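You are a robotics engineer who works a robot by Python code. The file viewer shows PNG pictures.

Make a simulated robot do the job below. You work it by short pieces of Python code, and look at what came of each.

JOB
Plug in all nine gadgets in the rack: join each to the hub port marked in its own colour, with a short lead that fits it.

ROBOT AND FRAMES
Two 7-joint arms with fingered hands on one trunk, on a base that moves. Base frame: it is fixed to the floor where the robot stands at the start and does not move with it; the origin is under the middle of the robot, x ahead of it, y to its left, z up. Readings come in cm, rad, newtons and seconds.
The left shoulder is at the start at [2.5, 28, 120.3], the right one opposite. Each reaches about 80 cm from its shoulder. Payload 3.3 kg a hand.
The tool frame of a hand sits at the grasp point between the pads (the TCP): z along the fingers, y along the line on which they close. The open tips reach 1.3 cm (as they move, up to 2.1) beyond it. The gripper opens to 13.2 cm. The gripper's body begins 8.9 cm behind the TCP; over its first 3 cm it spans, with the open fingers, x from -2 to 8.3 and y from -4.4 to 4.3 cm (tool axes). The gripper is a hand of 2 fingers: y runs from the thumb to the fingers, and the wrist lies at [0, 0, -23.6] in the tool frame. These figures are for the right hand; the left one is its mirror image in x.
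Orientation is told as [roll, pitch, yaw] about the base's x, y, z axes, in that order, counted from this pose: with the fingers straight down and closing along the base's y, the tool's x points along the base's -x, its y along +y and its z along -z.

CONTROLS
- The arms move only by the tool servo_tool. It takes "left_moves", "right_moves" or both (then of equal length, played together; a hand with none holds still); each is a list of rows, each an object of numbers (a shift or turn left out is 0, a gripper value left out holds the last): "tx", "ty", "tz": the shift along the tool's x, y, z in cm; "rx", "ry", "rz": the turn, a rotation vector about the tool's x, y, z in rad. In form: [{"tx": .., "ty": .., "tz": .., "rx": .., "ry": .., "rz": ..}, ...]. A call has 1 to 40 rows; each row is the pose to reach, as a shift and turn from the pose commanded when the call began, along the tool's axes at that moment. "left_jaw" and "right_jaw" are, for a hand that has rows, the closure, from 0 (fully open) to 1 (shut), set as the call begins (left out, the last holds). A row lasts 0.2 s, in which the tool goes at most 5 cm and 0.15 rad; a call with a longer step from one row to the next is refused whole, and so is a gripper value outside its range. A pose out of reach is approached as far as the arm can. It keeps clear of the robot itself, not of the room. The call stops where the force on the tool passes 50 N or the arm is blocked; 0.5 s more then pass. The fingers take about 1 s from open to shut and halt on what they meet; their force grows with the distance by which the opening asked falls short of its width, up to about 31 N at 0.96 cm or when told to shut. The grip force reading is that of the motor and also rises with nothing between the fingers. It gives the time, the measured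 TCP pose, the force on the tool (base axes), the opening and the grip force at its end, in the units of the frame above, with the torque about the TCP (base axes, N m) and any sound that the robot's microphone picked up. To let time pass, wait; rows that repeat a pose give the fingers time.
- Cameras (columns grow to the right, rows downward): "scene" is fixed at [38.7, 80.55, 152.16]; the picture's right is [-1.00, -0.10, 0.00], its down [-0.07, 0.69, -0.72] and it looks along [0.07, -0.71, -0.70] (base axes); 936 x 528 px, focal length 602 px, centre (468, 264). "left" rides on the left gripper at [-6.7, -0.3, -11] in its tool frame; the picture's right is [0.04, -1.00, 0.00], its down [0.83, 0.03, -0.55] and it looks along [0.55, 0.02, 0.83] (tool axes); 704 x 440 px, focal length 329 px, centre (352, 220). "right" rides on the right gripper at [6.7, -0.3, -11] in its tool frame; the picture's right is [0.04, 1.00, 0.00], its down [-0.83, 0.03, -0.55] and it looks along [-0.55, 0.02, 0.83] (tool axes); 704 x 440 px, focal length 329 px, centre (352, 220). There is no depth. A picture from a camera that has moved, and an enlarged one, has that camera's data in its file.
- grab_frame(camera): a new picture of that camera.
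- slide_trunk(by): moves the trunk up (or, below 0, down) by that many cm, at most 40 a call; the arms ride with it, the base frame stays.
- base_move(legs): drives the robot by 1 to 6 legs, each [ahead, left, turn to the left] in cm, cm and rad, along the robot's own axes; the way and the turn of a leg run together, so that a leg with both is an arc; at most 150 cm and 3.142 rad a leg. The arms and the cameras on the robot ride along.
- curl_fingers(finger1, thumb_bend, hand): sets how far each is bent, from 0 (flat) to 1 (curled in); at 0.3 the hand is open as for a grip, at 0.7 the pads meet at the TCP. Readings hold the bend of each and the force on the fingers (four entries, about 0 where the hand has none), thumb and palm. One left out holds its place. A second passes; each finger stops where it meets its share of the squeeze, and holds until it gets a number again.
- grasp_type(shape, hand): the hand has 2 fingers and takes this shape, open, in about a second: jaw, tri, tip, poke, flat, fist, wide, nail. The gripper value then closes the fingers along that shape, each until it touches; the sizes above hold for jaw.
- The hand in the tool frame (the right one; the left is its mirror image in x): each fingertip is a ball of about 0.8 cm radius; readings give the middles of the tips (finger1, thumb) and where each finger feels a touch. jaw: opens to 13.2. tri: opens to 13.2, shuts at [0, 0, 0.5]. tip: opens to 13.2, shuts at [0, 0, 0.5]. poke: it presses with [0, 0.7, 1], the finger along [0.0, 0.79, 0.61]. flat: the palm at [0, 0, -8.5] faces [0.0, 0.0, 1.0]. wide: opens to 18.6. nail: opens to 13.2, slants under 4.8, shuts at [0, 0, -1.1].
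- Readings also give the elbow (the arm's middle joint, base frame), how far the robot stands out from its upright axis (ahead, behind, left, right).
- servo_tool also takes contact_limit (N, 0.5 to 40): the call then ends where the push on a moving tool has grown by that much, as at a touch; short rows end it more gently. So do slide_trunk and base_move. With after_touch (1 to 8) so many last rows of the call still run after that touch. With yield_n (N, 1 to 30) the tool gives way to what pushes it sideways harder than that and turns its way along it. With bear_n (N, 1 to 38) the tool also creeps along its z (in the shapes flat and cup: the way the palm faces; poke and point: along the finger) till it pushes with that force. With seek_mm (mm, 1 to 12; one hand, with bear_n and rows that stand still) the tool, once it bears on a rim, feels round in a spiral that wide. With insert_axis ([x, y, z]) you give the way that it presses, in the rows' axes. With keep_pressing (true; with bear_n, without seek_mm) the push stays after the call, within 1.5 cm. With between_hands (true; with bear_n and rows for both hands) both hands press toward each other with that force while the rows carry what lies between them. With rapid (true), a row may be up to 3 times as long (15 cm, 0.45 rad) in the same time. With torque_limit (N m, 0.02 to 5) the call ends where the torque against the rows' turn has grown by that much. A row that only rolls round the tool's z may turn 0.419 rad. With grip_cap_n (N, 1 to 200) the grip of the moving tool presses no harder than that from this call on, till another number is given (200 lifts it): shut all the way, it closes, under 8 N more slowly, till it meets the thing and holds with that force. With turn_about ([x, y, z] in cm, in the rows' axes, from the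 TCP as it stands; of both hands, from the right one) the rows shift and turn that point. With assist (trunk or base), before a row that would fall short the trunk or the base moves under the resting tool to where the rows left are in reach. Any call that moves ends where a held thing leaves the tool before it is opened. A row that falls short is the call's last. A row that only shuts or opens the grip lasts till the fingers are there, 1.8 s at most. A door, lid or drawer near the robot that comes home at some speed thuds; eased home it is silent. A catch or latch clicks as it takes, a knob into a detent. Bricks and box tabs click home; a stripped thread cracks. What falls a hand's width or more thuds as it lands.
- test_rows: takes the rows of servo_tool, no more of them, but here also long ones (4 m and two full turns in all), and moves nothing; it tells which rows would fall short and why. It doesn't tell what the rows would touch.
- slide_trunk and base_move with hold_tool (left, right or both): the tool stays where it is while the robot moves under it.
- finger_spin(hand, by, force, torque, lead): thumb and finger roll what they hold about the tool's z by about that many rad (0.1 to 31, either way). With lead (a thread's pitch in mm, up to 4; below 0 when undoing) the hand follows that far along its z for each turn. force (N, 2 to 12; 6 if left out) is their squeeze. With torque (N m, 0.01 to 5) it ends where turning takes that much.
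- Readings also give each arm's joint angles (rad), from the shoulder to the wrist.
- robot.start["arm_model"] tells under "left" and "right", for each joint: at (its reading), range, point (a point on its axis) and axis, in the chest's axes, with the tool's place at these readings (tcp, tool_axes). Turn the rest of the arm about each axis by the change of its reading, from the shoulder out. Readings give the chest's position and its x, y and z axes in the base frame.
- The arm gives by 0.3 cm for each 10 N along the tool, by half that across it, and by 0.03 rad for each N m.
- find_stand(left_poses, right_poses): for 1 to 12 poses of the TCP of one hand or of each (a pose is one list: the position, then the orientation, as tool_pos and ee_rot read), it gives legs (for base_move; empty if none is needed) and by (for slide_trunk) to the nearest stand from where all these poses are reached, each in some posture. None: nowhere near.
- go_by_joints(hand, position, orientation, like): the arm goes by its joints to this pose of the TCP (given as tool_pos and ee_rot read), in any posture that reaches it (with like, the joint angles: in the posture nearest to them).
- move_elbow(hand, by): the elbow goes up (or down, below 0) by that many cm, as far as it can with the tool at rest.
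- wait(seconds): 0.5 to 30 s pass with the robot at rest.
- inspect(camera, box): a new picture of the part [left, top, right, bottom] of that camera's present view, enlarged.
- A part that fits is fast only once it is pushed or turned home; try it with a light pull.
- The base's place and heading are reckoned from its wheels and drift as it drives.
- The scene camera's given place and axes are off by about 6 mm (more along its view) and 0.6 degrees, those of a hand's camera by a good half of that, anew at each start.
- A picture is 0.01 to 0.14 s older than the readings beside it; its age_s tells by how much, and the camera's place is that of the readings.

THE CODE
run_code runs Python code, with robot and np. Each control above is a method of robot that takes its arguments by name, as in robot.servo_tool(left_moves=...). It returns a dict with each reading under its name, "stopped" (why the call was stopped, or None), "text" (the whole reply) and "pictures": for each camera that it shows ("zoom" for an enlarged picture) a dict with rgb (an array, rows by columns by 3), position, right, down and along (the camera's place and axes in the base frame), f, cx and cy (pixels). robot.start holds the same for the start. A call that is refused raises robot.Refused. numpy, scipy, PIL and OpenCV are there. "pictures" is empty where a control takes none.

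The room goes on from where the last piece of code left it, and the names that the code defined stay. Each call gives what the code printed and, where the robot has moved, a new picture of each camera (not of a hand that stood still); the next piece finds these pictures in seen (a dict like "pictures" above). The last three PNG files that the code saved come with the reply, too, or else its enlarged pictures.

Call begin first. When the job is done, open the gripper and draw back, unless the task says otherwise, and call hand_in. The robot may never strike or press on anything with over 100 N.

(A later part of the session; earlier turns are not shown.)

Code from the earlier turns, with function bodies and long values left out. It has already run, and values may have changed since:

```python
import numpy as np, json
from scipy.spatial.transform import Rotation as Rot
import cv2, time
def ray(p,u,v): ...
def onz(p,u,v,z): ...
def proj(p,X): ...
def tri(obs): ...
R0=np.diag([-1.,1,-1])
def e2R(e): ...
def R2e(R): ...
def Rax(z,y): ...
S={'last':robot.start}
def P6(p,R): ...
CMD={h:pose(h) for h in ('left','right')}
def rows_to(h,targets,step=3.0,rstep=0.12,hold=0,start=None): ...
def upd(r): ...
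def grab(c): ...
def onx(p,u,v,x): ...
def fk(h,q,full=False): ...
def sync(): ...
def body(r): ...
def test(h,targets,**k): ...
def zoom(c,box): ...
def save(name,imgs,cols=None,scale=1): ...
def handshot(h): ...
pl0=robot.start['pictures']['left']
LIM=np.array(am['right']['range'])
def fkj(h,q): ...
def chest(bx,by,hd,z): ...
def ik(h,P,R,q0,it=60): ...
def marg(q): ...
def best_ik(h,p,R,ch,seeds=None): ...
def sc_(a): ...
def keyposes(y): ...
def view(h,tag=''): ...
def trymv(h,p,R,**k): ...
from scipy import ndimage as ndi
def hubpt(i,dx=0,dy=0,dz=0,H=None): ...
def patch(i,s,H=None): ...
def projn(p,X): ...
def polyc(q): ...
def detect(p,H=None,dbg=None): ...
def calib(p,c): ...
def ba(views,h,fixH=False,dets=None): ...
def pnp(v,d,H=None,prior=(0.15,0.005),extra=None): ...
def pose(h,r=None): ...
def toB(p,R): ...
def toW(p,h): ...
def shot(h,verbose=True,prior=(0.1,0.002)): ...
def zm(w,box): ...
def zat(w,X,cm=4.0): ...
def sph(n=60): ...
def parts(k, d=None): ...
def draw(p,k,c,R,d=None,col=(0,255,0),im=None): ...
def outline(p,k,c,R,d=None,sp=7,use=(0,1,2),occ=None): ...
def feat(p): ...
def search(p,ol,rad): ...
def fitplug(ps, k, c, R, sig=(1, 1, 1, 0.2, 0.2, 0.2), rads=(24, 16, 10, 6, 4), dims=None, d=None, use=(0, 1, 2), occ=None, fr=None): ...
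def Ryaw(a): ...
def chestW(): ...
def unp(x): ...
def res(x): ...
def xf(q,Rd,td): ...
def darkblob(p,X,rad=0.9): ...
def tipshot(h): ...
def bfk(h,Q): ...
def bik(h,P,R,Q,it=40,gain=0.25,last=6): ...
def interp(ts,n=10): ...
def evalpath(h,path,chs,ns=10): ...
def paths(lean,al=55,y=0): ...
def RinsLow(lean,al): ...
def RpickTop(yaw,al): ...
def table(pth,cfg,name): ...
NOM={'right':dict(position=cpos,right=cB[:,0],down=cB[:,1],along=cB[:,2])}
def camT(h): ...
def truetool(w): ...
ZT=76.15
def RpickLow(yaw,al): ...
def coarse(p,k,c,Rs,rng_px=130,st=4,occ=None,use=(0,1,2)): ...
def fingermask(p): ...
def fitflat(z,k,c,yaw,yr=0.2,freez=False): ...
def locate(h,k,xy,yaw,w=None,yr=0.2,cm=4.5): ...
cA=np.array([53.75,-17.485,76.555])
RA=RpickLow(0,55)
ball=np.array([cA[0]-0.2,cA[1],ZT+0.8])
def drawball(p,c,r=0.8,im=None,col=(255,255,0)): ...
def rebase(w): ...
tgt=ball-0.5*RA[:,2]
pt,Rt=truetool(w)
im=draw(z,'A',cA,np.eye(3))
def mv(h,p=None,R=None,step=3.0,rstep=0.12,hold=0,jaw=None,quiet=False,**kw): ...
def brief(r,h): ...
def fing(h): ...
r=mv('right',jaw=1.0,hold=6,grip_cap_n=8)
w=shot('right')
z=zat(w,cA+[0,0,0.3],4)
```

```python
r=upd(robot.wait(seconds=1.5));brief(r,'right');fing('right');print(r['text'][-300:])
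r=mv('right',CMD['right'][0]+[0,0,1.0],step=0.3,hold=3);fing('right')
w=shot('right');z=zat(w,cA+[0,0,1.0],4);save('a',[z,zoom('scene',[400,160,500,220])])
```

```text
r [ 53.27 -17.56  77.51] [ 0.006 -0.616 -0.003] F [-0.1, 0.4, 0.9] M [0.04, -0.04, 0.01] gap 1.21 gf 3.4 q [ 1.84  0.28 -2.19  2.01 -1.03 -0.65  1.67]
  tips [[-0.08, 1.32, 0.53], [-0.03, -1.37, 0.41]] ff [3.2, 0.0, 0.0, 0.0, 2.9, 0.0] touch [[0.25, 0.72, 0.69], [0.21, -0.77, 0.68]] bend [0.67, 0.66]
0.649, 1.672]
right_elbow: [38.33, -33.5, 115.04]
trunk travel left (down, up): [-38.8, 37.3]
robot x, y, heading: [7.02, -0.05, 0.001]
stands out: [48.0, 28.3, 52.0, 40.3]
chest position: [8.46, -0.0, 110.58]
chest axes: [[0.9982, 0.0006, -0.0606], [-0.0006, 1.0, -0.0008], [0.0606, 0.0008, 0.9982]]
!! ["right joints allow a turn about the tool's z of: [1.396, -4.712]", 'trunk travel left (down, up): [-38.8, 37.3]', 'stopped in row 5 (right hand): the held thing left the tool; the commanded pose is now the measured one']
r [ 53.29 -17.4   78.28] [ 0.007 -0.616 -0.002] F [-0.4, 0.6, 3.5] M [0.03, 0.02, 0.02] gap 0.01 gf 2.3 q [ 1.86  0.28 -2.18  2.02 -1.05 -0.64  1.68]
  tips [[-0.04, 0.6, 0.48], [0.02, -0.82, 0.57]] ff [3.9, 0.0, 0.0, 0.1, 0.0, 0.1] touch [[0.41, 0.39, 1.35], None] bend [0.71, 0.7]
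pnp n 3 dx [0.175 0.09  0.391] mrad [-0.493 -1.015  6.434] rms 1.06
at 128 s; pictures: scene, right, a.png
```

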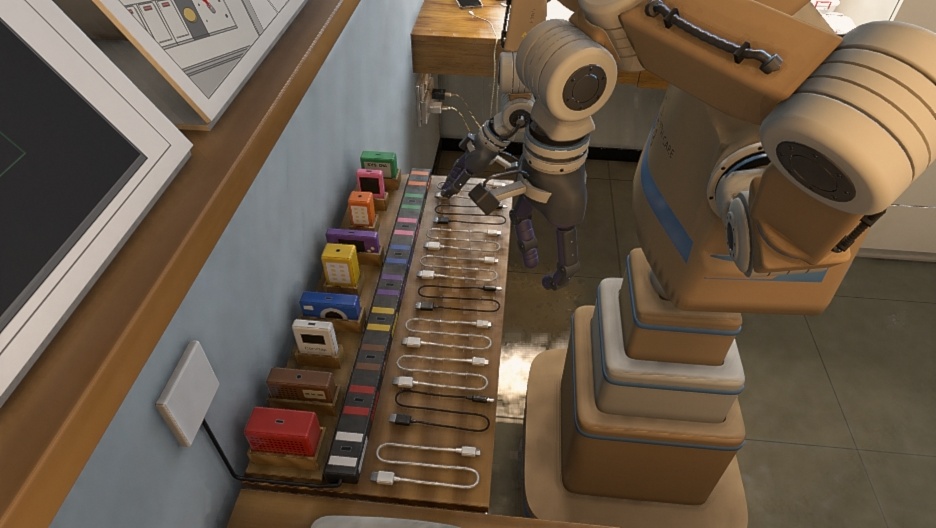

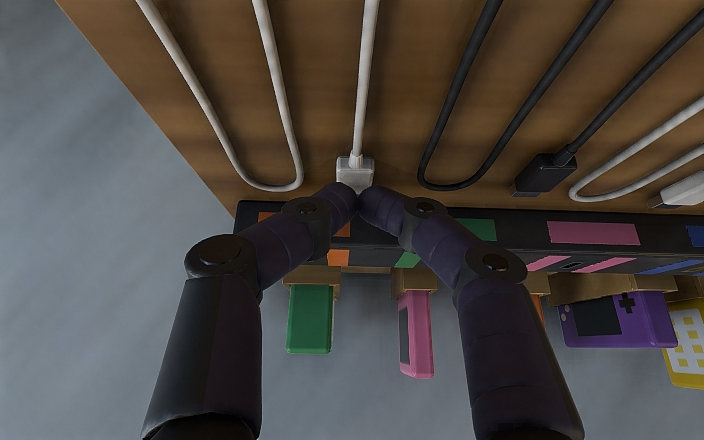

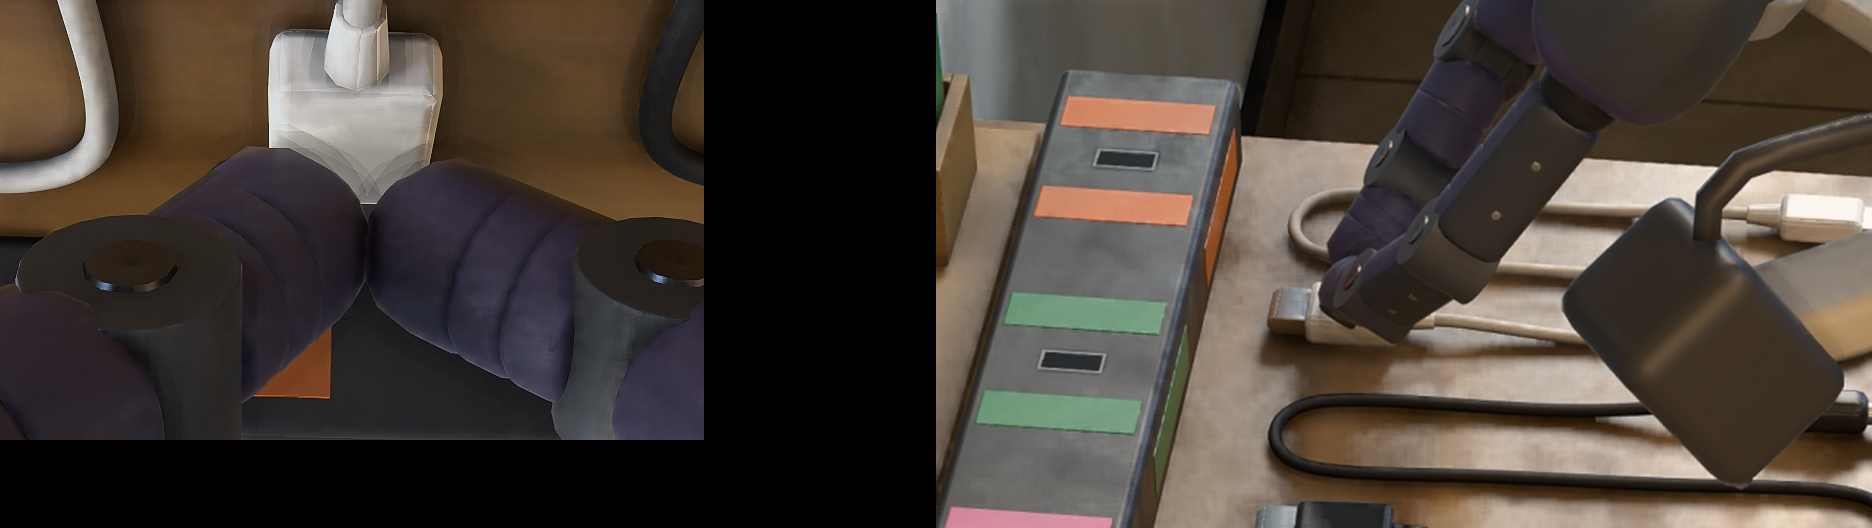

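```python
mv('right',CMD['right'][0]+[0,0,2.0],step=0.7,quiet=True)
mv('right',[52,-17.5,84],R0,quiet=True)
r=upd(robot.grasp_type(shape='nail',hand='right'))
r=mv('right',jaw=0.85,hold=6,grip_cap_n=200);fing('right')
mv('right',[53.7,-17.5,79.5],R0,hold=2)
w=shot('right');rebase(w)
cA,yA,im,z=locate('right','A',cA[:2],0,w)
pt,Rt=CMD['right']
for t in S['last']['right_fingertips']: drawball(z,pt+Rt@np.array(t),im=im)
save('a',[im])
```

```text
r [ 51.91 -17.62  83.81] [ 0.    -0.002  0.003] F [-0.2, 0.8, -0.4] M [0.03, 0.02, 0.01] gap 1.97 gf 0.0 q [ 2.    0.22 -2.08  1.47 -1.18  0.4   1.23]
  tips [[0.01, 1.84, -1.13], [0.01, -1.86, -1.28]] ff [0.1, 0.1, 0.0, 0.0, 0.0, 0.2] touch None bend [0.7, 0.53]
r [ 53.54 -17.58  79.43] [-0.    -0.001  0.003] F [-0.5, -0.6, 0.3] M [-0.03, -0.01, -0.01] gap 1.97 gf 0.0 q [ 1.89  0.18 -2.13  1.34 -1.12  0.36  1.17]
pnp n 4 dx [-0.012  0.064 -0.069] mrad [-0.501 -0.305 -0.63 ] rms 0.05
rebase [-0.167 -0.044 -0.127] [-0.001 -0.001  0.003]
A [ 53.742 -17.453  76.553] yaw -0.009 q 0.87 score 0.044
at 136 s; pictures: scene, right, a.png
```

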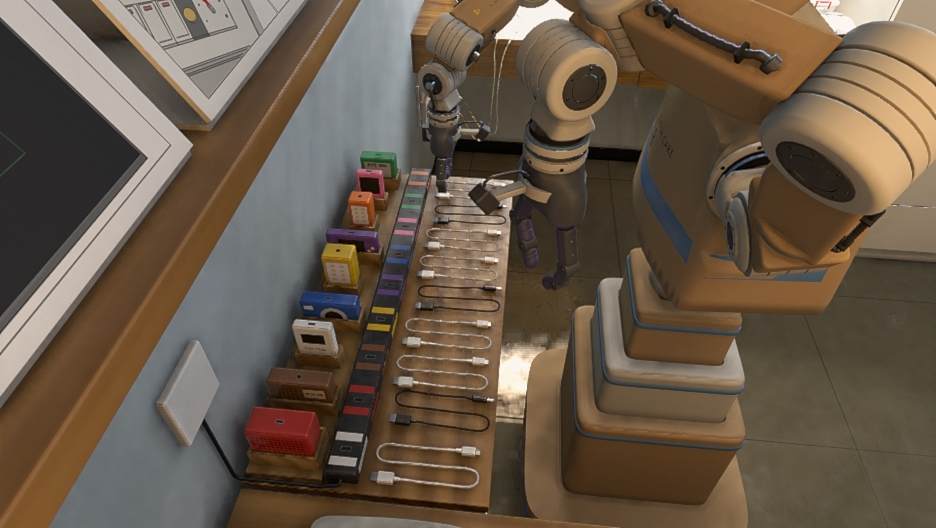

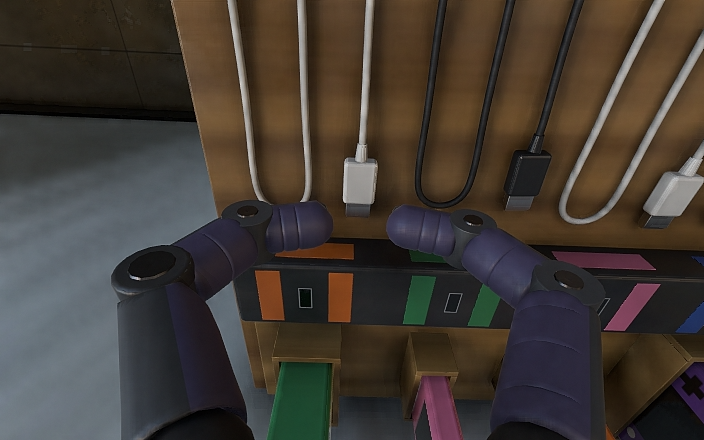

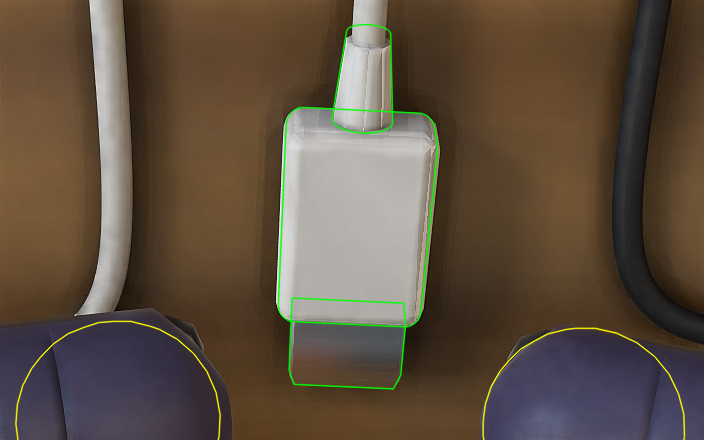

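```python
tgt=np.array([cA[0],cA[1],ZT+0.9-1.15])
mv('right',tgt+[0,0,1.2],R0,hold=1)
r=mv('right',tgt+[0,0,-0.5],R0,step=0.15,contact_limit=2.5);fing('right')
w=shot('right');pt,Rt=truetool(w);print('true',pt)
z0=zat(w,cA+[0,0,0.3],4);s0=zoom('scene',[400,160,500,220])
r=mv('right',jaw=1.0,hold=7,grip_cap_n=5,bear_n=3);fing('right')
w=shot('right');pt,Rt=truetool(w);print('true',pt)
z1=zat(w,cA+[0,0,0.3],4);s1=zoom('scene',[400,160,500,220]);save('a',[z0,z1]);save('b',[s0,s1],2,0.75)
```

```text
r [ 53.81 -17.65  76.92] [ 0.    -0.002  0.003] F [-0.2, 0.4, -0.8] M [0.0, 0.03, 0.02] gap 1.97 gf 0.0 q [ 1.84  0.16 -2.15  1.3  -1.1   0.34  1.15]
!! ["right joints allow a turn about the tool's z of: [2.094, -4.363]", 'trunk travel left (down, up): [-38.8, 37.2]', "stopped in row 12 (right hand): the force on the tool changed by as much as was asked; the commanded pose now lies on the row's line, as far along as the tool got"]
r [ 53.88 -17.5   75.71] [ 0.    -0.002  0.003] F [0.9, -1.4, 1.5] M [-0.05, 0.01, 0.02] gap 1.98 gf 0.2 q [ 1.81  0.16 -2.15  1.28 -1.08  0.32  1.14]
  tips [[0.01, 1.84, -1.13], [-0.05, -1.74, -1.16]] ff [0.1, 0.0, 0.0, 0.1, 0.0, 0.0] touch None bend [0.7, 0.54]
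pnp n 3 dx [0.048 0.114 0.083] mrad [-0.382  0.218 -0.188] rms 0.01
true [ 53.833 -17.484  75.787]
!! ["right joints allow a turn about the tool's z of: [2.094, -4.363]", 'trunk travel left (down, up): [-38.8, 37.2]']
r [ 53.88 -17.51  75.68] [ 0.    -0.002  0.001] F [-1.0, 0.0, 3.0] M [0.0, -0.01, -0.01] gap 1.21 gf 4.9 q [ 1.8   0.16 -2.15  1.27 -1.08  0.32  1.14]
  tips [[-0.01, 1.28, -1.02], [-0.02, -1.53, -1.2]] ff [4.2, 0.0, 0.0, 0.0, 3.7, 0.0] touch [[-0.04, 0.75, -1.04], [-0.02, -0.82, -1.12]] bend [0.72, 0.56]
pnp n 4 dx [0.222 0.167 0.143] mrad [-0.384 -8.017 11.079] rms 0.53
true [ 53.894 -17.429  75.723]
at 142 s; pictures: scene, right, a.png, b.png
```

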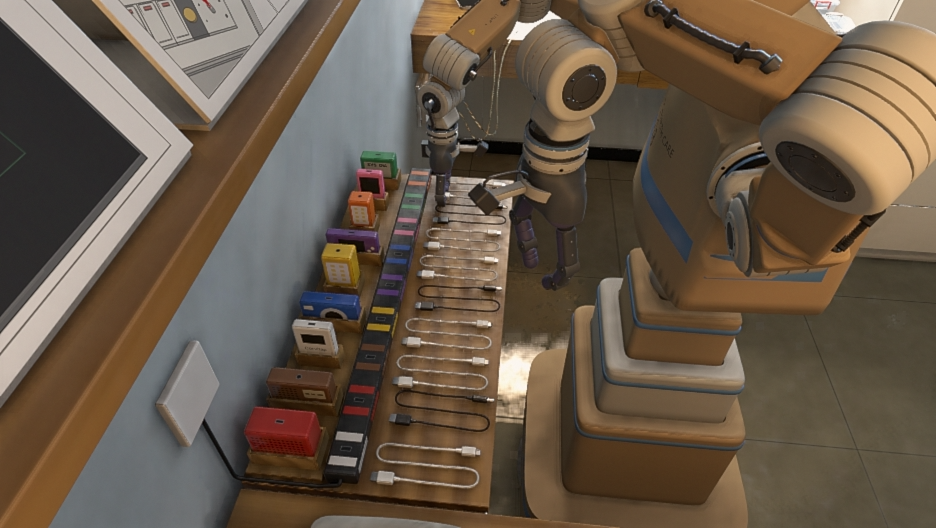

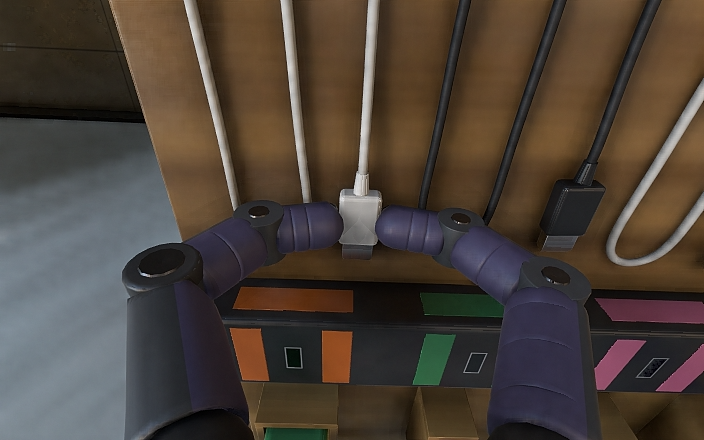

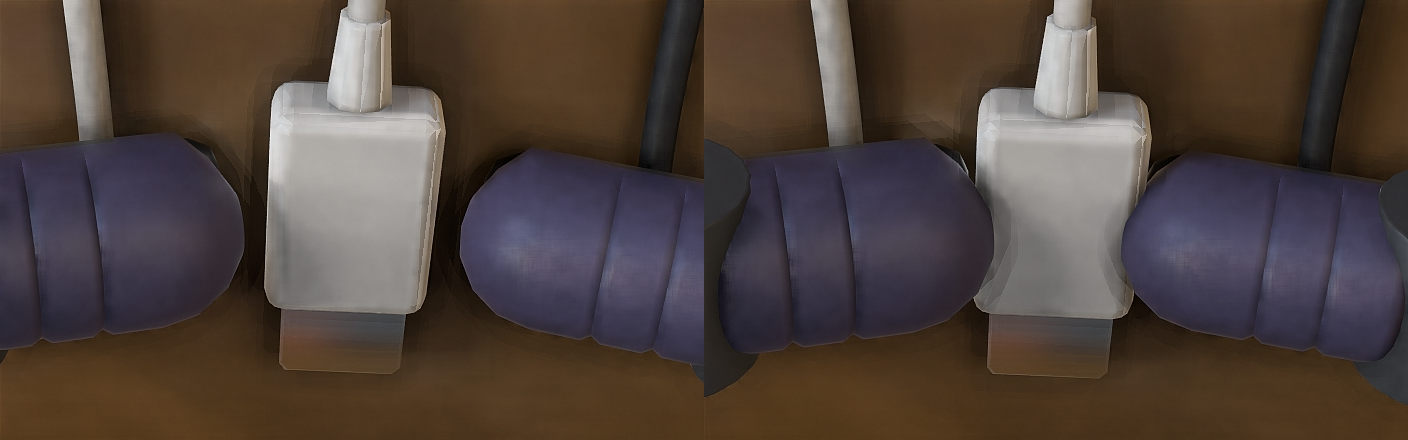

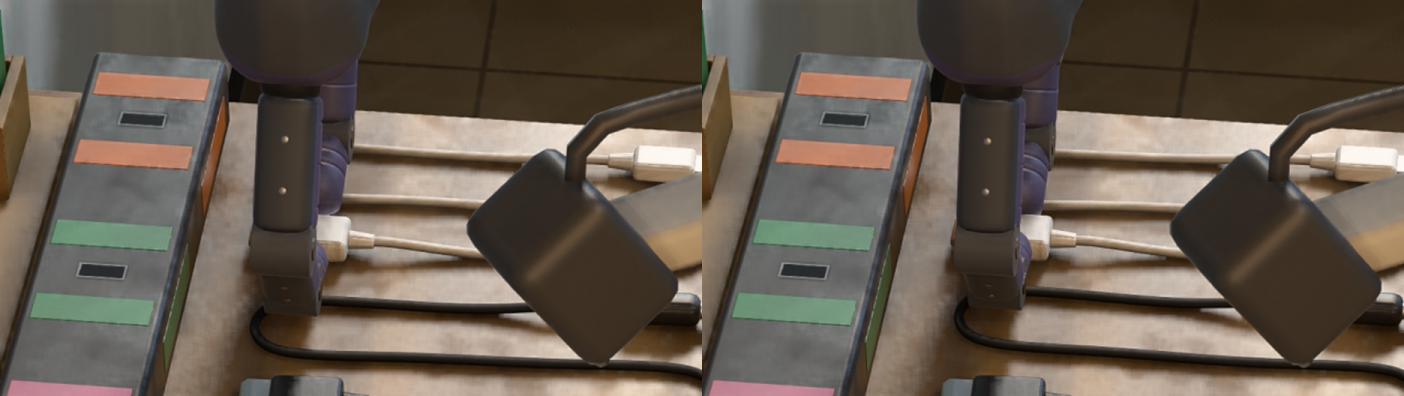

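```python
_detect0=detect
def detect(p,H=None):
    out=[];d=_detect0(p,H)
    if p['rgb'].shape[1]!=704 or not d: return d
    im=p['rgb'].astype(float)
    for i,s,uv in d:
        q=projn(p,patch(i,s,H));c,A=polyc(q);q=q-c+uv
        # all inner points of the predicted patch must share its colour
        g=np.array([[a,b] for a in np.linspace(.08,.92,9) for b in (.22,.5,.78)])
        P=(q[0]*(1-g[:,:1])+q[1]*g[:,:1])*(1-g[:,1:])+(q[3]*(1-g[:,:1])+q[2]*g[:,:1])*g[:,1:]
        col=np.stack([ndi.map_coordinates(im[...,k],[P[:,1]-.5,P[:,0]-.5],order=1) for k in range(3)],1);m=np.median(col,0)
        if (np.linalg.norm(col-m,axis=1)/np.linalg.norm(m)).max()<0.25: out.append((i,s,uv))
    return out
r=mv('right',CMD['right'][0]+[0,0,2.4],step=0.8,hold=3);fing('right')
w=shot('right');pt,Rt=truetool(w);print('true',pt)
z1=zat(w,pt+[0,0,1.0],4);s1=zoom('scene',[400,150,520,220]);save('a',[z1,s1],2,0.85)
```

```text
r [ 53.81 -17.59  77.91] [ 0.    -0.002  0.001] F [0.2, -0.5, -0.4] M [0.05, 0.0, 0.0] gap 1.19 gf 5.0 q [ 1.85  0.17 -2.13  1.3  -1.12  0.34  1.15]
  tips [[-0.01, 1.28, -1.02], [-0.02, -1.53, -1.2]] ff [3.8, 0.1, 0.0, 0.1, 3.8, 0.0] touch [[-0.05, 0.69, -1.13], [0.02, -0.84, -1.09]] bend [0.72, 0.56]
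pnp n 4 dx [-0.022 -0.01  -0.076] mrad [-0.077  0.723 -0.711] rms 0.06
true [ 53.886 -17.503  78.032]
at 144 s; pictures: scene, right, a.png
```

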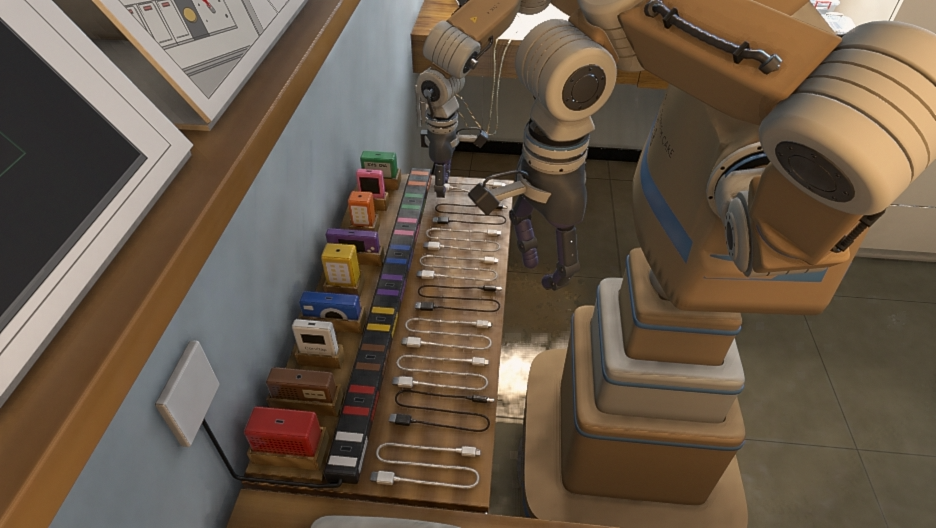

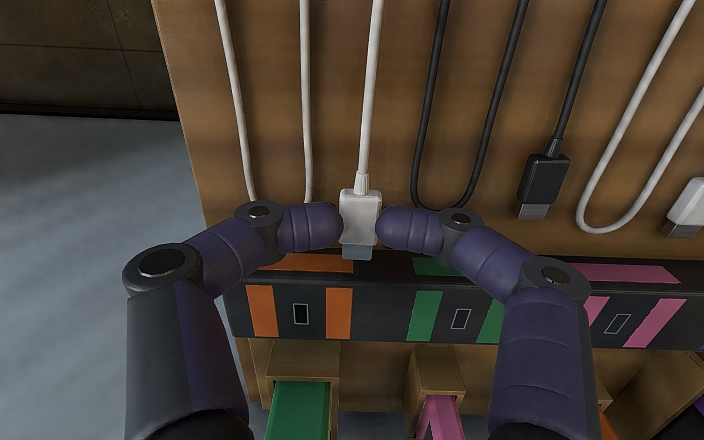

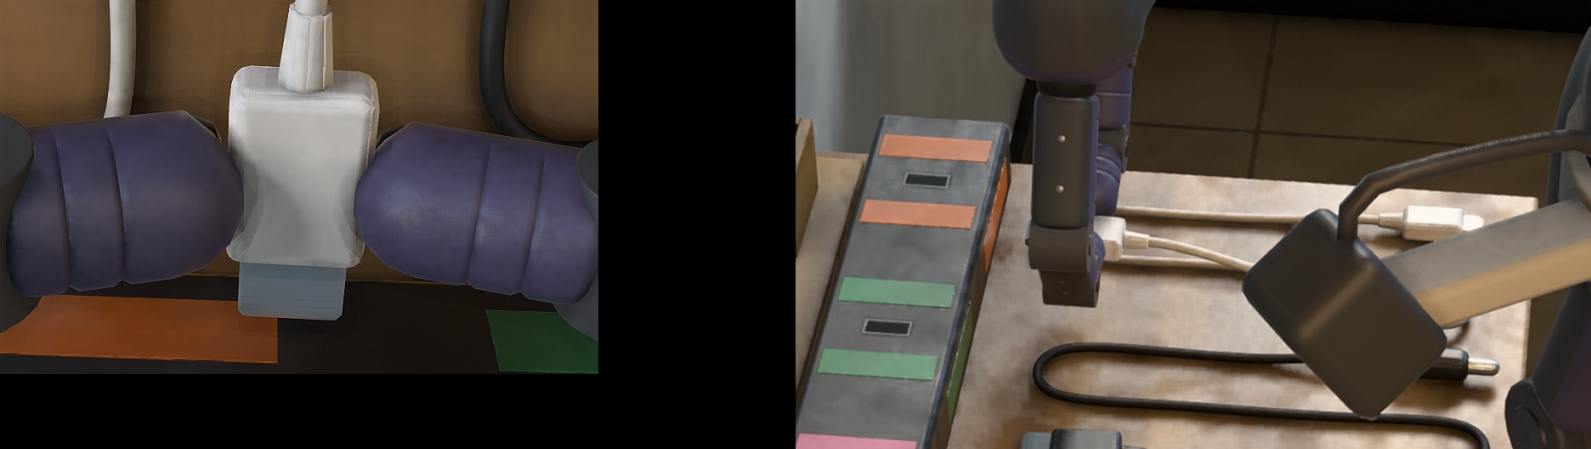

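```python
def intool(z):
    q={k:z[k] for k in ('rgb','f','cx','cy')};q.update(camT(z['hand']));return q
zt=intool(z1);Rp=np.diag([-1.,1,-1]);c0=np.array([0.13,-0.05,-0.83])
occ=fingermask(zt)
cc,RR,dd,ql=fitplug([zt],'A',c0,Rp,sig=(.3,.3,.15,.05,.1,.05),rads=(16,10,6,4),occ=[occ]);print(cc,Rot.from_matrix(Rp.T@RR).as_rotvec(),ql)
save('a',[draw(zt,'A',cc,RR)])
def plugH(s,be):
    sb,cb=sc_(be);p=np.array([0,s*sb,-cb]);t=np.array([0,s*cb,sb]);return np.column_stack([p,np.cross(t,p),t])
def camdir(h): return 1. if h=='right' else -1.
def Rtool(h,z,cam):
    z=np.array(z,float);z/=np.linalg.norm(z);x=np.array(cam,float)*camdir(h);x-=z*(x@z);x/=np.linalg.norm(x);return np.column_stack([x,np.cross(z,x),z])
def Rrecv(h,Pp,al):
    sa,ca=sc_(al);p=Pp[:,0];w=Pp[:,1]*np.sign(Pp[0,1]);return Rtool(h,ca*p+sa*w,-w)
Pdown=np.column_stack([[0,0,-1],[1,0,0],[0,-1,0]]).astype(float)
cfg=[(0,bx,dy,z) for bx in (11,) for z in (100,105,110,115) for dy in (-24,-16,-8,0,8,16,24)]
chs=[chest(bx,dy,hd,z) for hd,bx,dy,z in cfg]
def tab(h,pth,name):
    m,q0,q1=evalpath(h,interp(pth),chs,14);print(f'{name:26s}',' | '.join(' '.join(f'{a:4.2f}'[1:] if a>-.5 else ' - ' for a in m[j:j+7]) for j in range(0,len(m),7)));return m,q0,q1
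print('trunk 100|105|110|115 ; base y - target y = -24..24')
for be in (45,60):
    Pp=plugH(1,be);Hp=np.array([49,0,86])
    for nm,x,tip in (('A',53.5,1),('C',43,-1)):
        for cs in (1,-1):
            Rk=Rtool('left',[0,0,-1],[cs*tip,0,0]);Rh=Rtool('left',-Pp[:,2],cs*Pp[:,0])
            tab('left',[([x,0,76],Rk),([x,0,80],Rk),(Hp,Rh)],f'b{be} pick {nm} cam@tip {cs}')
    for al in (20,30):
        Rr=Rrecv('right',Pp,al);Ri=Rrecv('right',Pdown,al)
        tab('right',[(Hp-6*Rr[:,2],Rr),(Hp,Rr),([59.5,0,85],Ri),([59.5,0,80],Ri)],f'b{be} recv hub al{al}')
        tab('right',[(Hp-6*Rr[:,2],Rr),(Hp,Rr),([58,0,92],Ri),([67.5,0,90],Ri),([67.5,0,84],Ri)],f'b{be} recv gad al{al}')
```

```text
[ 0.196 -0.012 -0.984] [ 0.019  0.02  -0.005] 0.9805825242718447
trunk 100|105|110|115 ; base y - target y = -24..24
b45 pick A cam@tip 1       .30 .36 .36 .07  -   -   -  | .32 .37 .36 .06  -   -   -  | .34 .37 .34 .04  -   -   -  | .35 .37 .32  -   -   -   - 
b45 pick A cam@tip -1      .30 .14  -   -   -   -   -  | .32 .23 .07 .00  -   -   -  | .33 .34 .19 .04  -   -   -  | .35 .36 .32  -   -   -   - 
b45 pick C cam@tip 1       .18 .20 .30 .20  -   -   -  | .18 .20 .29 .18  -   -   -  | .22 .24 .33 .16  -   -   -  | .30 .32 .39 .15  -   -   - 
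b45 pick C cam@tip -1       -   -   -  .01  -   -   -  |  -   -   -   -   -   -   -  |  -   -   -   -   -   -   -  |  -   -   -   -   -   -   - 
b45 recv hub al20           -   -   -  .12 .07 .12 .23 |  -   -   -  .12 .06 .11 .25 |  -   -   -  .12 .09 .14 .27 |  -   -   -  .11 .16 .20 .30
b45 recv gad al20           -   -   -   -  .07 .12 .19 |  -   -   -   -  .06 .11 .21 |  -   -   -   -  .09 .14 .22 |  -   -   -   -  .16 .20 .23
b45 recv hub al30           -   -   -   -   -   -  .05 |  -   -   -   -   -   -  .05 |  -   -   -   -   -   -  .09 |  -   -   -   -  .01 .04 .17
b45 recv gad al30           -   -   -   -   -   -  .05 |  -   -   -   -   -   -  .05 |  -   -   -   -   -   -  .09 |  -   -   -   -  .01 .04 .17
b60 pick A cam@tip 1       .30 .36 .36 .07  -   -   -  | .32 .37 .36 .06  -   -   -  | .34 .37 .34 .04  -   -   -  | .35 .37 .32  -   -   -   - 
b60 pick A cam@tip -1      .30 .05  -   -   -   -   -  | .32 .10  -   -   -   -   -  | .33 .18 .02  -   -   -   -  | .35 .28 .13  -   -   -   - 
b60 pick C cam@tip 1       .23 .29 .42 .20  -   -   -  | .23 .28 .41 .18  -   -   -  | .27 .31 .41 .16  -   -   -  | .34 .38 .39 .15  -   -   - 
b60 pick C cam@tip -1       -   -   -  .11  -   -   -  |  -   -   -  .06  -   -   -  |  -   -   -  .00  -   -   -  |  -   -   -   -   -   -   - 
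b60 recv hub al20           -   -   -  .06 .06 .17 .24 |  -   -   -  .09 .09 .20 .25 |  -   -   -  .12 .17 .26 .27 |  -   -   -  .12 .27 .30 .29
b60 recv gad al20           -   -   -   -  .06 .16 .20 |  -   -   -   -  .09 .20 .22 |  -   -   -   -  .17 .26 .23 |  -   -   -   -  .24 .27 .23
b60 recv hub al30           -   -   -   -   -   -  .14 |  -   -   -   -   -  .00 .19 |  -   -   -   -  .01 .09 .26 |  -   -   -   -  .13 .20 .28
b60 recv gad al30           -   -   -   -   -   -  .14 |  -   -   -   -   -  .00 .18 |  -   -   -   -  .01 .09 .21 |  -   -   -   -  .13 .20 .21
at 144 s; pictures: a.png
```

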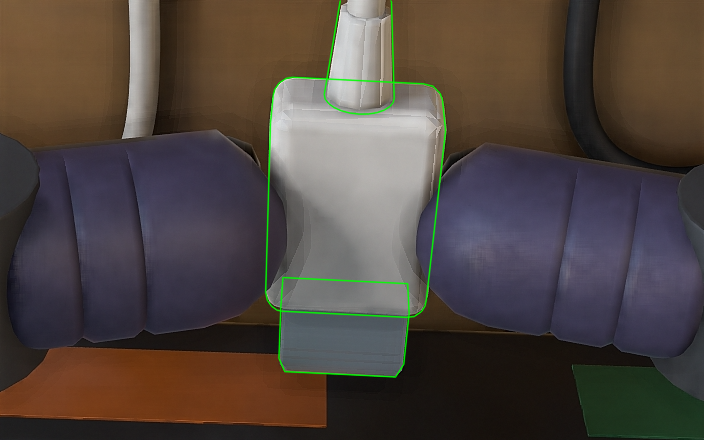

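```python
def bestm(h,Ps,Rs,ch,ns=8,it=45):
    cp,C=ch;n=len(Ps)
    sd=np.random.default_rng(1).uniform([0.8,0,-2.4,1.0,-1,-1,-2.5],[2.4,1.0,-0.8,2,0.5,1,2.5],(ns,7));Q=np.tile(sd,(n,1))
    P=np.repeat((np.array(Ps)-cp)@C,ns,0);RR=np.repeat(C.T@np.array(Rs),ns,0)
    Q,err,pts=bik(h,P,RR,Q,it=it);mm=np.minimum(Q-LIM[:,0],LIM[:,1]-Q).min(1);W=pts@C.T+cp
    bad=(err>0.4)|((W[:,3,2]<90)&(W[:,3,0]>32))|(W[:,4,2]<88)
    for a in (3,4,5): bad|=(pts[:,a,0]<24)&(np.abs(pts[:,a,1])<24)&(pts[:,a,2]<15)
    m=np.where(bad,-1,mm).reshape(n,ns);b=m.argmax(1);return m.max(1),Q[np.arange(n)*ns+b]
import itertools
ch=chest(11,0,0,112)
G=list(itertools.product((46,52),(-4,0,4),(86,),(40,55,70),(-0.6,-0.3,0,0.3,0.6),(-0.3,0,0.3)))
Pps=[Ryaw(g[4])@Rot.from_rotvec([0,g[5],0]).as_matrix()@plugH(1,g[3]) for g in G];Hs=[g[:3] for g in G]
t0=time.time()
mr,qr=bestm('right',Hs,[Rrecv('right',P,20) for P in Pps],ch)
for cs in (1,-1):
    ml,ql_=bestm('left',Hs,[Rtool('left',-P[:,2],cs*P[:,0]) for P in Pps],ch)
    mm=np.minimum(mr,ml);print('cs',cs)
    for j in np.argsort(-mm)[:7]:print(G[j],mr[j].round(2),ml[j].round(2),qr[j].round(1),ql_[j].round(1))
print(time.time()-t0)
```

```text
cs 1
(52, 0, 86, 40, 0.3, 0.3) 0.74 0.76 [ 1.7  0.3 -1.8  1.6 -0.7  0.3  1.3] [ 1.5  0.6 -1.7  1.8 -0.6  0.2  0.1]
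(52, 0, 86, 55, 0.3, 0.3) 0.87 0.73 [ 1.5  0.5 -1.7  1.6 -0.6  0.4  1.3] [ 1.7  0.4 -1.8  1.6 -0.7  0.3  0.2]
(52, 4, 86, 55, 0.3, 0.3) 0.79 0.73 [ 1.5  0.4 -1.6  1.5 -0.7  0.3  1.3] [ 1.7  0.5 -1.8  1.7 -0.7  0.4  0.1]
(52, -4, 86, 40, 0.3, 0.3) 0.72 0.82 [ 1.7  0.5 -1.8  1.6 -0.7  0.4  1.3] [ 1.5  0.4 -1.7  1.7 -0.6  0.1  0.1]
(52, 0, 86, 40, 0, 0.3) 0.71 0.79 [ 1.7  0.4 -1.7  1.8 -0.7  0.   1.6] [ 1.6  0.4 -1.8  1.4 -0.6  0.6 -0.2]
(52, 0, 86, 55, 0.6, 0.3) 0.71 0.7 [ 1.6  0.3 -1.8  1.3 -0.7  0.8  1. ] [ 1.7  0.4 -1.7  1.8 -0.8 -0.   0.5]
(52, -4, 86, 55, 0.6, 0.3) 0.72 0.69 [ 1.6  0.4 -1.8  1.3 -0.7  0.8  0.9] [ 1.7  0.3 -1.7  1.7 -0.8 -0.   0.6]
cs -1
(46, 0, 86, 70, 0.6, 0.3) 0.88 0.63 [ 1.4  0.5 -1.6  1.6 -0.6  0.7  1. ] [ 1.9  0.2 -1.9  1.8 -0.8  0.2 -2.4]
(46, 4, 86, 70, 0.6, 0.3) 0.83 0.57 [ 1.4  0.4 -1.7  1.5 -0.5  0.6  1.1] [ 1.9  0.4 -1.9  1.9 -0.8  0.2 -2.4]
(52, 4, 86, 70, 0.6, 0) 0.79 0.56 [ 1.4  0.4 -1.7  1.3 -0.3  0.7  0.9] [ 2.   0.2 -2.   1.8 -0.9  0.1 -2.4]
(52, -4, 86, 55, 0.6, 0) 0.84 0.55 [ 1.5  0.6 -1.7  1.5 -0.6  0.6  0.7] [ 1.8  0.1 -1.9  1.9 -0.8 -0.3 -2.5]
(52, 4, 86, 40, -0.3, 0.3) 0.65 0.55 [ 1.7  0.2 -1.7  1.9 -0.8 -0.3  2.1] [ 1.6  0.2 -1.9  1.  -0.9  1.   2.5]
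(46, -4, 86, 55, 0.6, 0.3) 0.79 0.53 [ 1.6  0.6 -1.8  1.7 -0.7  0.6  1. ] [ 1.7  0.3 -1.8  2.  -0.7 -0.2 -2.4]
(52, 4, 86, 40, -0.3, 0) 0.52 0.62 [ 1.7  0.1 -1.8  2.  -0.9 -0.7  2.1] [ 1.5  0.5 -1.7  1.4 -0.8  0.6  2.4]
8.163459062576294
at 144 s; pictures: none, as the robot has not moved
```

```python
ys=np.arange(-32,17,4.);print('right arm, target y - base y:',ys)
for hd,bx in ((0,12),(0.25,9)):
  for z in (100,108,116):
    ch=chest(bx,0,hd,z);print('hd',hd,'z',z)
    for nm,x,zz,R in [('pickA camtip',53.5,76,Rtool('right',[0,0,-1],[1,0,0])),('pickA camcable',53.5,76,R0),('pickC camtip',43,76,R0),('hub25',59.5,81,Rrecv('right',Pdown,25)),('gad25',67.5,86,Rrecv('right',Pdown,25)),('gad33',67.5,86,Rrecv('right',Pdown,33))]:
        m,q=bestm('right',[[x,y,zz] for y in ys],[R]*len(ys),ch);print(f'  {nm:15s}',' '.join(f'{a:4.2f}'[1:] if a>-.5 else ' - ' for a in m),q[6].round(1))
```

```text
right arm, target y - base y: [-32. -28. -24. -20. -16. -12.  -8.  -4.   0.   4.   8.  12.  16.]
hd 0 z 100
  pickA camtip    .26 .30 .34 .37 .39 .41 .38 .25 .10  -   -   -   -  [ 2.2 -0.  -2.1  1.5 -1.1  0.5 -1.6]
  pickA camcable  .26 .30 .33 .37 .39 .41 .38 .25 .10  -   -   -   -  [ 2.2 -0.  -2.1  1.5 -1.1  0.5  1.5]
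  pickC camtip    .20 .18 .20 .23 .30 .38 .45 .33 .20 .07  -   -   -  [ 2.2  0.1 -2.   2.  -1.   0.4  2. ]
  hub25           .30 .32 .36 .37 .38 .39 .39 .29 .15  -   -   -   -  [ 2.3  0.  -2.   1.7 -1.1  0.1  1.7]
  gad25           .32 .33 .35 .36 .36 .36 .32 .17  -   -   -   -   -  [ 2.3 -0.1 -2.1  1.2 -1.1  0.3  1.3]
  gad33           .35 .36 .37 .37 .38 .38 .37 .25 .10  -   -   -   -  [ 2.3 -0.  -2.1  1.4 -1.1  0.1  1.4]
hd 0 z 108
  pickA camtip    .32 .34 .36 .38 .40 .40 .37 .23 .08  -   -   -   -  [ 1.9 -0.  -2.1  1.4 -1.1  0.3 -1.7]
  pickA camcable  .32 .34 .37 .38 .39 .40 .37 .23 .08  -   -   -   -  [ 1.9 -0.  -2.1  1.4 -1.1  0.3  1.5]
  pickC camtip    .28 .27 .28 .31 .38 .44 .41 .29 .16 .03  -   -   -  [ 2.   0.  -2.   1.9 -1.   0.2  1.9]
  hub25           .37 .38 .38 .39 .39 .39 .38 .28 .15 .01  -   -   -  [ 2.   0.  -2.1  1.7 -1.1 -0.1  1.7]
  gad25           .39 .39 .39 .41 .39 .38 .35 .20 .03  -   -   -   -  [ 2.  -0.1 -2.   1.2 -1.1  0.1  1.3]
  gad33           .43 .42 .41 .41 .40 .39 .37 .27 .12 .00  -   -   -  [ 2.  -0.  -2.   1.4 -1.1 -0.1  1.4]
hd 0 z 116
  pickA camtip    .39 .39 .40 .40 .40 .39 .34 .19 .02  -   -   -   -  [ 1.6 -0.1 -2.1  1.2 -1.1  0.2 -1.8]
  pickA camcable  .38 .39 .39 .40 .40 .39 .34 .20 .02  -   -   -   -  [ 1.6 -0.1 -2.1  1.2 -1.1  0.2  1.3]
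  pickC camtip    .35 .36 .38 .39 .40 .41 .40 .28 .15 .01  -   -   -  [ 1.7 -0.  -2.1  1.8 -1.1 -0.   1.7]
  hub25           .49 .46 .44 .42 .41 .39 .37 .29 .16 .02  -   -   -  [ 1.7  0.  -2.   1.5 -1.1 -0.3  1.5]
  gad25           .47 .46 .45 .44 .42 .41 .35 .21 .06  -   -   -   -  [ 1.7 -0.  -2.   1.1 -1.1 -0.1  1.2]
  gad33           .55 .52 .49 .46 .44 .42 .39 .29 .15 .05  -   -   -  [ 1.7  0.  -2.   1.3 -1.1 -0.3  1.3]
hd 0.25 z 100
  pickA camtip    .10 .16 .22 .27 .31 .35 .38 .40 .41 .30 .14  -   -  [ 2.2  0.3 -2.1  1.8 -1.1  0.4 -1.5]
  pickA camcable  .10 .16 .22 .27 .31 .35 .37 .39 .40 .31 .14  -   -  [ 2.2  0.3 -2.1  1.8 -1.1  0.4  1.7]
  pickC camtip     -  .00 .01 .04 .10 .19 .29 .42 .45 .34 .21 .06  -  [ 2.3  0.3 -2.   2.2 -1.   0.3  2.1]
  hub25           .09 .15 .20 .25 .28 .31 .33 .34 .34 .30 .16  -   -  [ 2.3  0.3 -2.1  1.9 -1.1  0.1  1.8]
  gad25           .16 .19 .23 .26 .28 .30 .31 .31 .30 .21 .07  -   -  [ 2.3  0.3 -2.2  1.5 -1.2  0.2  1.4]
  gad33           .17 .20 .23 .26 .28 .30 .31 .32 .31 .28 .11 .04  -  [ 2.3  0.3 -2.1  1.7 -1.2  0.   1.6]
hd 0.25 z 108
  pickA camtip    .21 .25 .29 .32 .35 .37 .39 .40 .40 .29 .12  -   -  [ 1.9  0.3 -2.1  1.7 -1.1  0.2 -1.5]
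  pickA camcable  .21 .25 .28 .32 .35 .37 .39 .39 .39 .29 .12  -   -  [ 1.9  0.3 -2.1  1.7 -1.1  0.2  1.6]
  pickC camtip    .11 .10 .10 .13 .19 .27 .37 .43 .43 .31 .18 .04  -  [ 2.   0.3 -2.1  2.1 -1.   0.1  2. ]
  hub25           .23 .25 .27 .30 .32 .33 .34 .34 .34 .30 .16 .09  -  [ 2.1  0.3 -2.1  1.9 -1.1 -0.2  1.8]
  gad25           .26 .28 .30 .31 .33 .34 .34 .34 .32 .25 .12 .01  -  [ 2.1  0.3 -2.1  1.5 -1.1  0.   1.5]
  gad33           .30 .30 .31 .32 .33 .33 .34 .33 .32 .29 .19 .07  -  [ 2.1  0.3 -2.1  1.7 -1.1 -0.2  1.6]
hd 0.25 z 116
  pickA camtip    .35 .37 .37 .38 .39 .40 .41 .40 .39 .25 .03  -   -  [ 1.7  0.3 -2.1  1.5 -1.1  0.1 -1.7]
  pickA camcable  .34 .35 .36 .38 .39 .40 .40 .39 .38 .25 .03  -   -  [ 1.7  0.3 -2.1  1.5 -1.1  0.1  1.5]
  pickC camtip    .29 .29 .29 .32 .37 .39 .40 .40 .40 .29 .16 .00  -  [ 1.7  0.3 -2.1  2.  -1.1 -0.1  1.9]
  hub25           .44 .41 .38 .37 .36 .36 .35 .34 .33 .30 .17 .03  -  [ 1.8  0.3 -2.1  1.8 -1.1 -0.4  1.7]
  gad25           .40 .40 .39 .39 .38 .38 .37 .36 .34 .26 .12 .03  -  [ 1.8  0.3 -2.1  1.4 -1.1 -0.2  1.4]
  gad33           .49 .45 .42 .40 .39 .37 .36 .35 .34 .30 .19 .12  -  [ 1.8  0.3 -2.1  1.6 -1.1 -0.4  1.5]
at 144 s; pictures: none, as the robot has not moved
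```

```python
sync_l=lambda: CMD.__setitem__('left',pose('left'))
sync_l()
Rl=Rtool('left',[0,0.35,-1],[0,-1,0])
ok=trymv('left',[40,20,96],e2R([0,0,2.6]))
ok=ok and trymv('left',[40,12,88],e2R([0,0,3.9]))
ok=ok and trymv('left',[38,8,86],Rot.from_rotvec([0.25,0,0]).as_matrix()@e2R([0,0,4.6]))
```

```text
l [40.12 19.81 95.93] [-0.005  0.     2.605] F [0.2, 0.4, -1.2] M [-0.03, -0.01, 0.01] gap 1.81 gf 0.1 q [ 2.47  0.45 -2.    2.09 -1.17  0.62  1.08]
l [40.   11.84 87.89] [-0.001  0.002 -2.383] F [-0.6, -0.4, 0.1] M [0.01, -0.02, 0.0] gap 1.81 gf 0.1 q [ 2.17  0.2  -1.9   2.01 -1.15  0.39  2.56]
NO [38, 8, 86] left hand would fall short: row 5, 6, 7 (row 5: joint 5, 7 at its end (1 is at the shoulder); short by 0.5 cm and 0.07 rad; another posture of the arm reaches the last pose; with assist the robot looks for a place from which the rows are in reach)
le
at 150 s; pictures: scene, left
```

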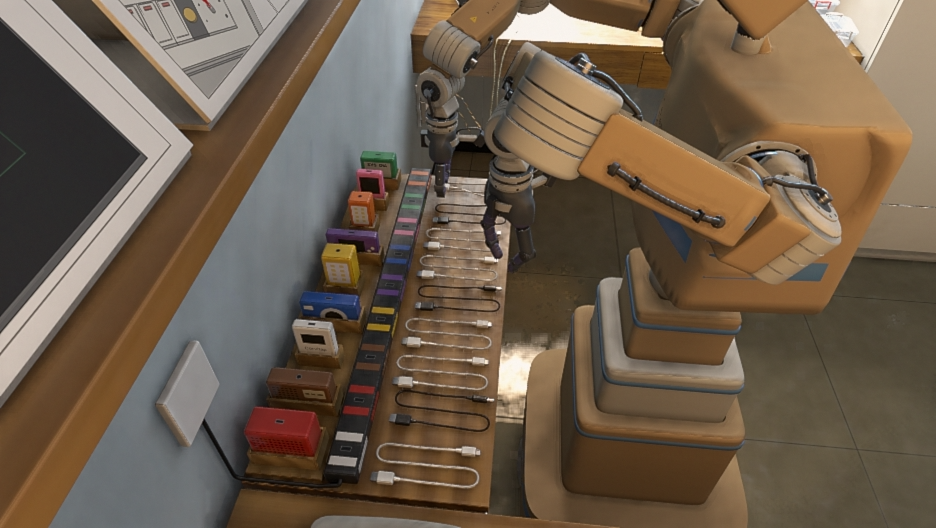

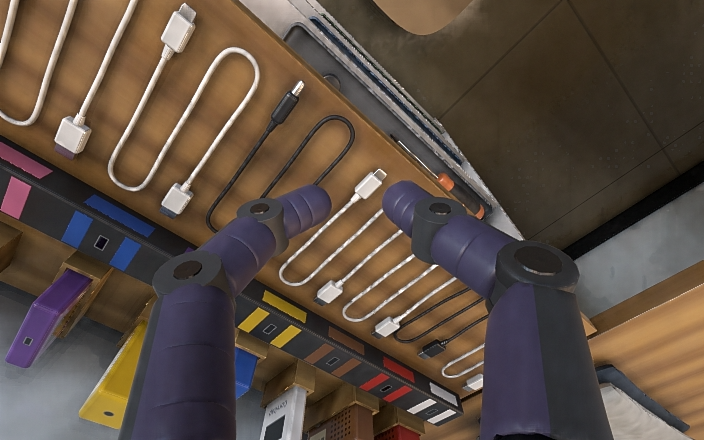

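```python
pl=seen['left']
print('skirting',[onz(pl,u,v,0)[:2].round(0) for u,v in [(570,262),(700,183)]],'unit foot',onz(pl,535,245,0))
z=zoom('left',[450,120,704,400])
mv('left',[38,22,100],e2R([0,0,1.57]),quiet=True)
mv('left',[34,30,104],e2R([0,0,0.3]),quiet=True)
a=toW(grab('left'),'left');save('a',[z,a,pl0],3,0.9)
print(a['position'])
```

```text
skirting [array([ 42., 129.]), array([ -4., 129.])] unit foot [ 46.89  110.987   0.   ]
[ 40.238  31.834 114.853]
at 157 s; pictures: scene, left, a.png
```

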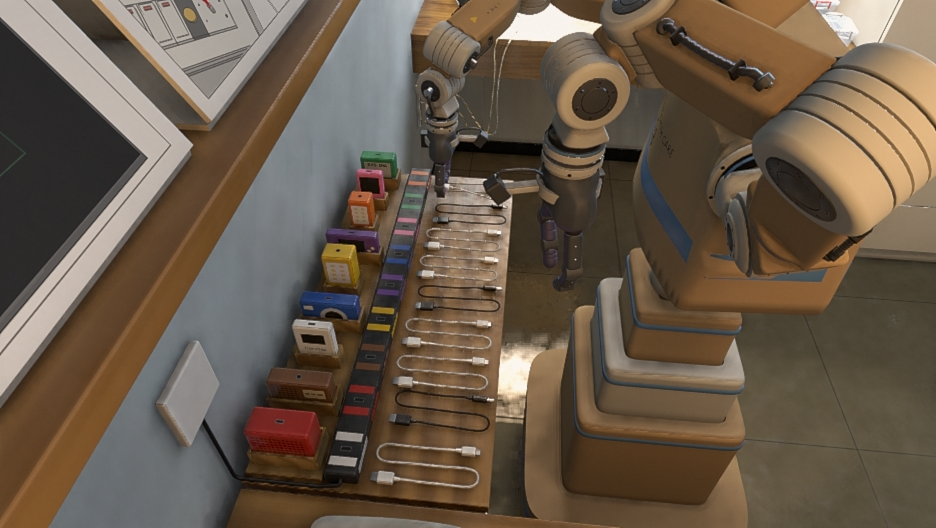

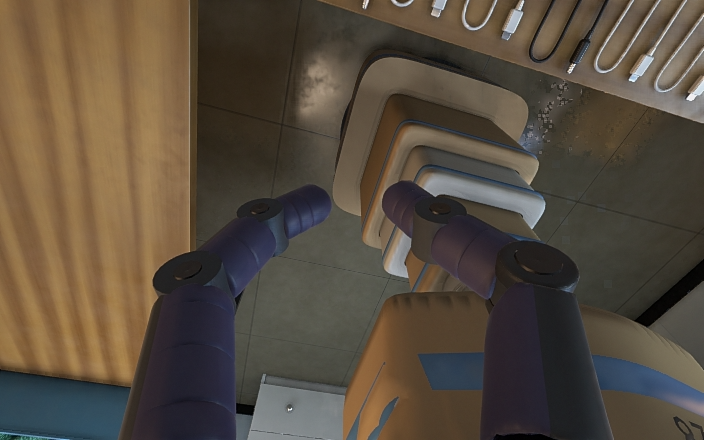

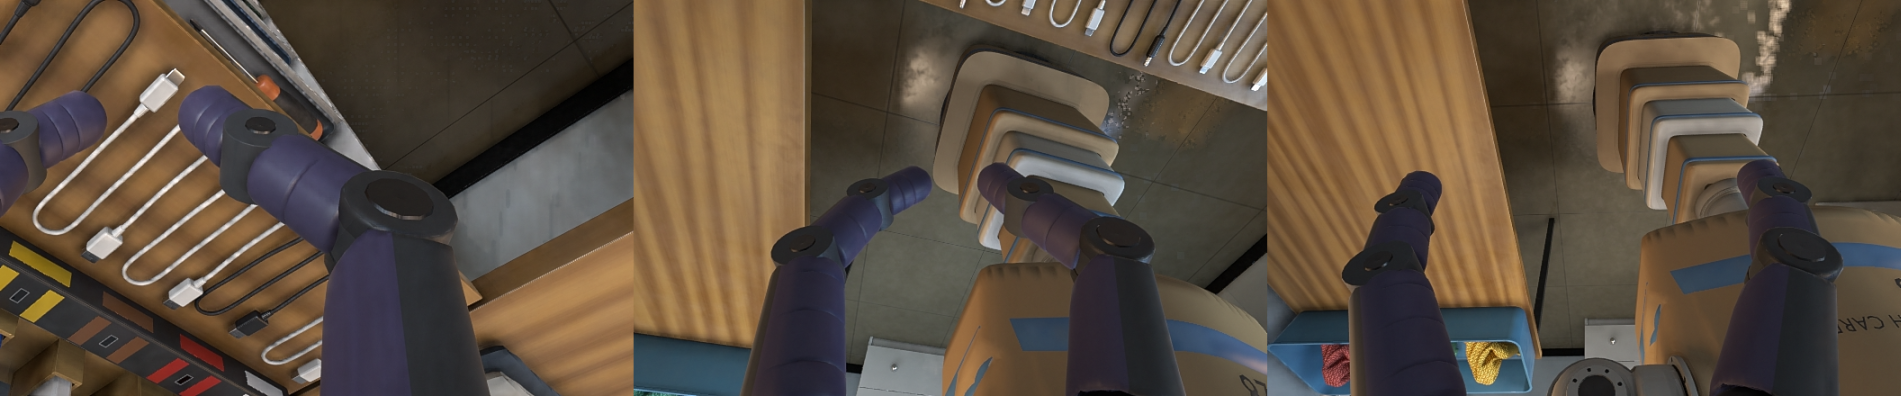

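```python
ps=seen['scene']
for n,s_,l_ in [('tan1',(588,428),(401,122)),('white',(610,380),(424,166)),('chest',(680,308),(388,297))]:
    print(n,*tri([(ps,*s_),(a,*l_)]))
print('bench edge',tri([(a,197,100),(ps,500,516)]), [onz(a,197,v,zz) for v in (20,200) for zz in (72,76)], onz(a,190,100,76))
print(tri([(toW(robot.start['pictures']['left'],'left'),303,393),(ps,500,516)]))
```

```text
tan1 [21.826 16.343 46.075] [0.653, 0.653]
white [18.284 11.657 56.427] [0.018, 0.018]
chest [13.995 20.62  87.982] [0.322, 0.322]
bench edge (array([32.936, 46.966, 79.474]), [5.401, 5.401]) [array([33.979, 48.156, 72.   ]), array([34.563, 46.632, 76.   ]), array([ 9.988, 47.956, 72.   ]), array([12.811, 46.451, 76.   ])] [26.265 47.339 76.   ]
(array([ 31.292,  46.73 , 117.993]), [18.96, 18.96])
at 157 s; pictures: none, as the robot has not moved
```

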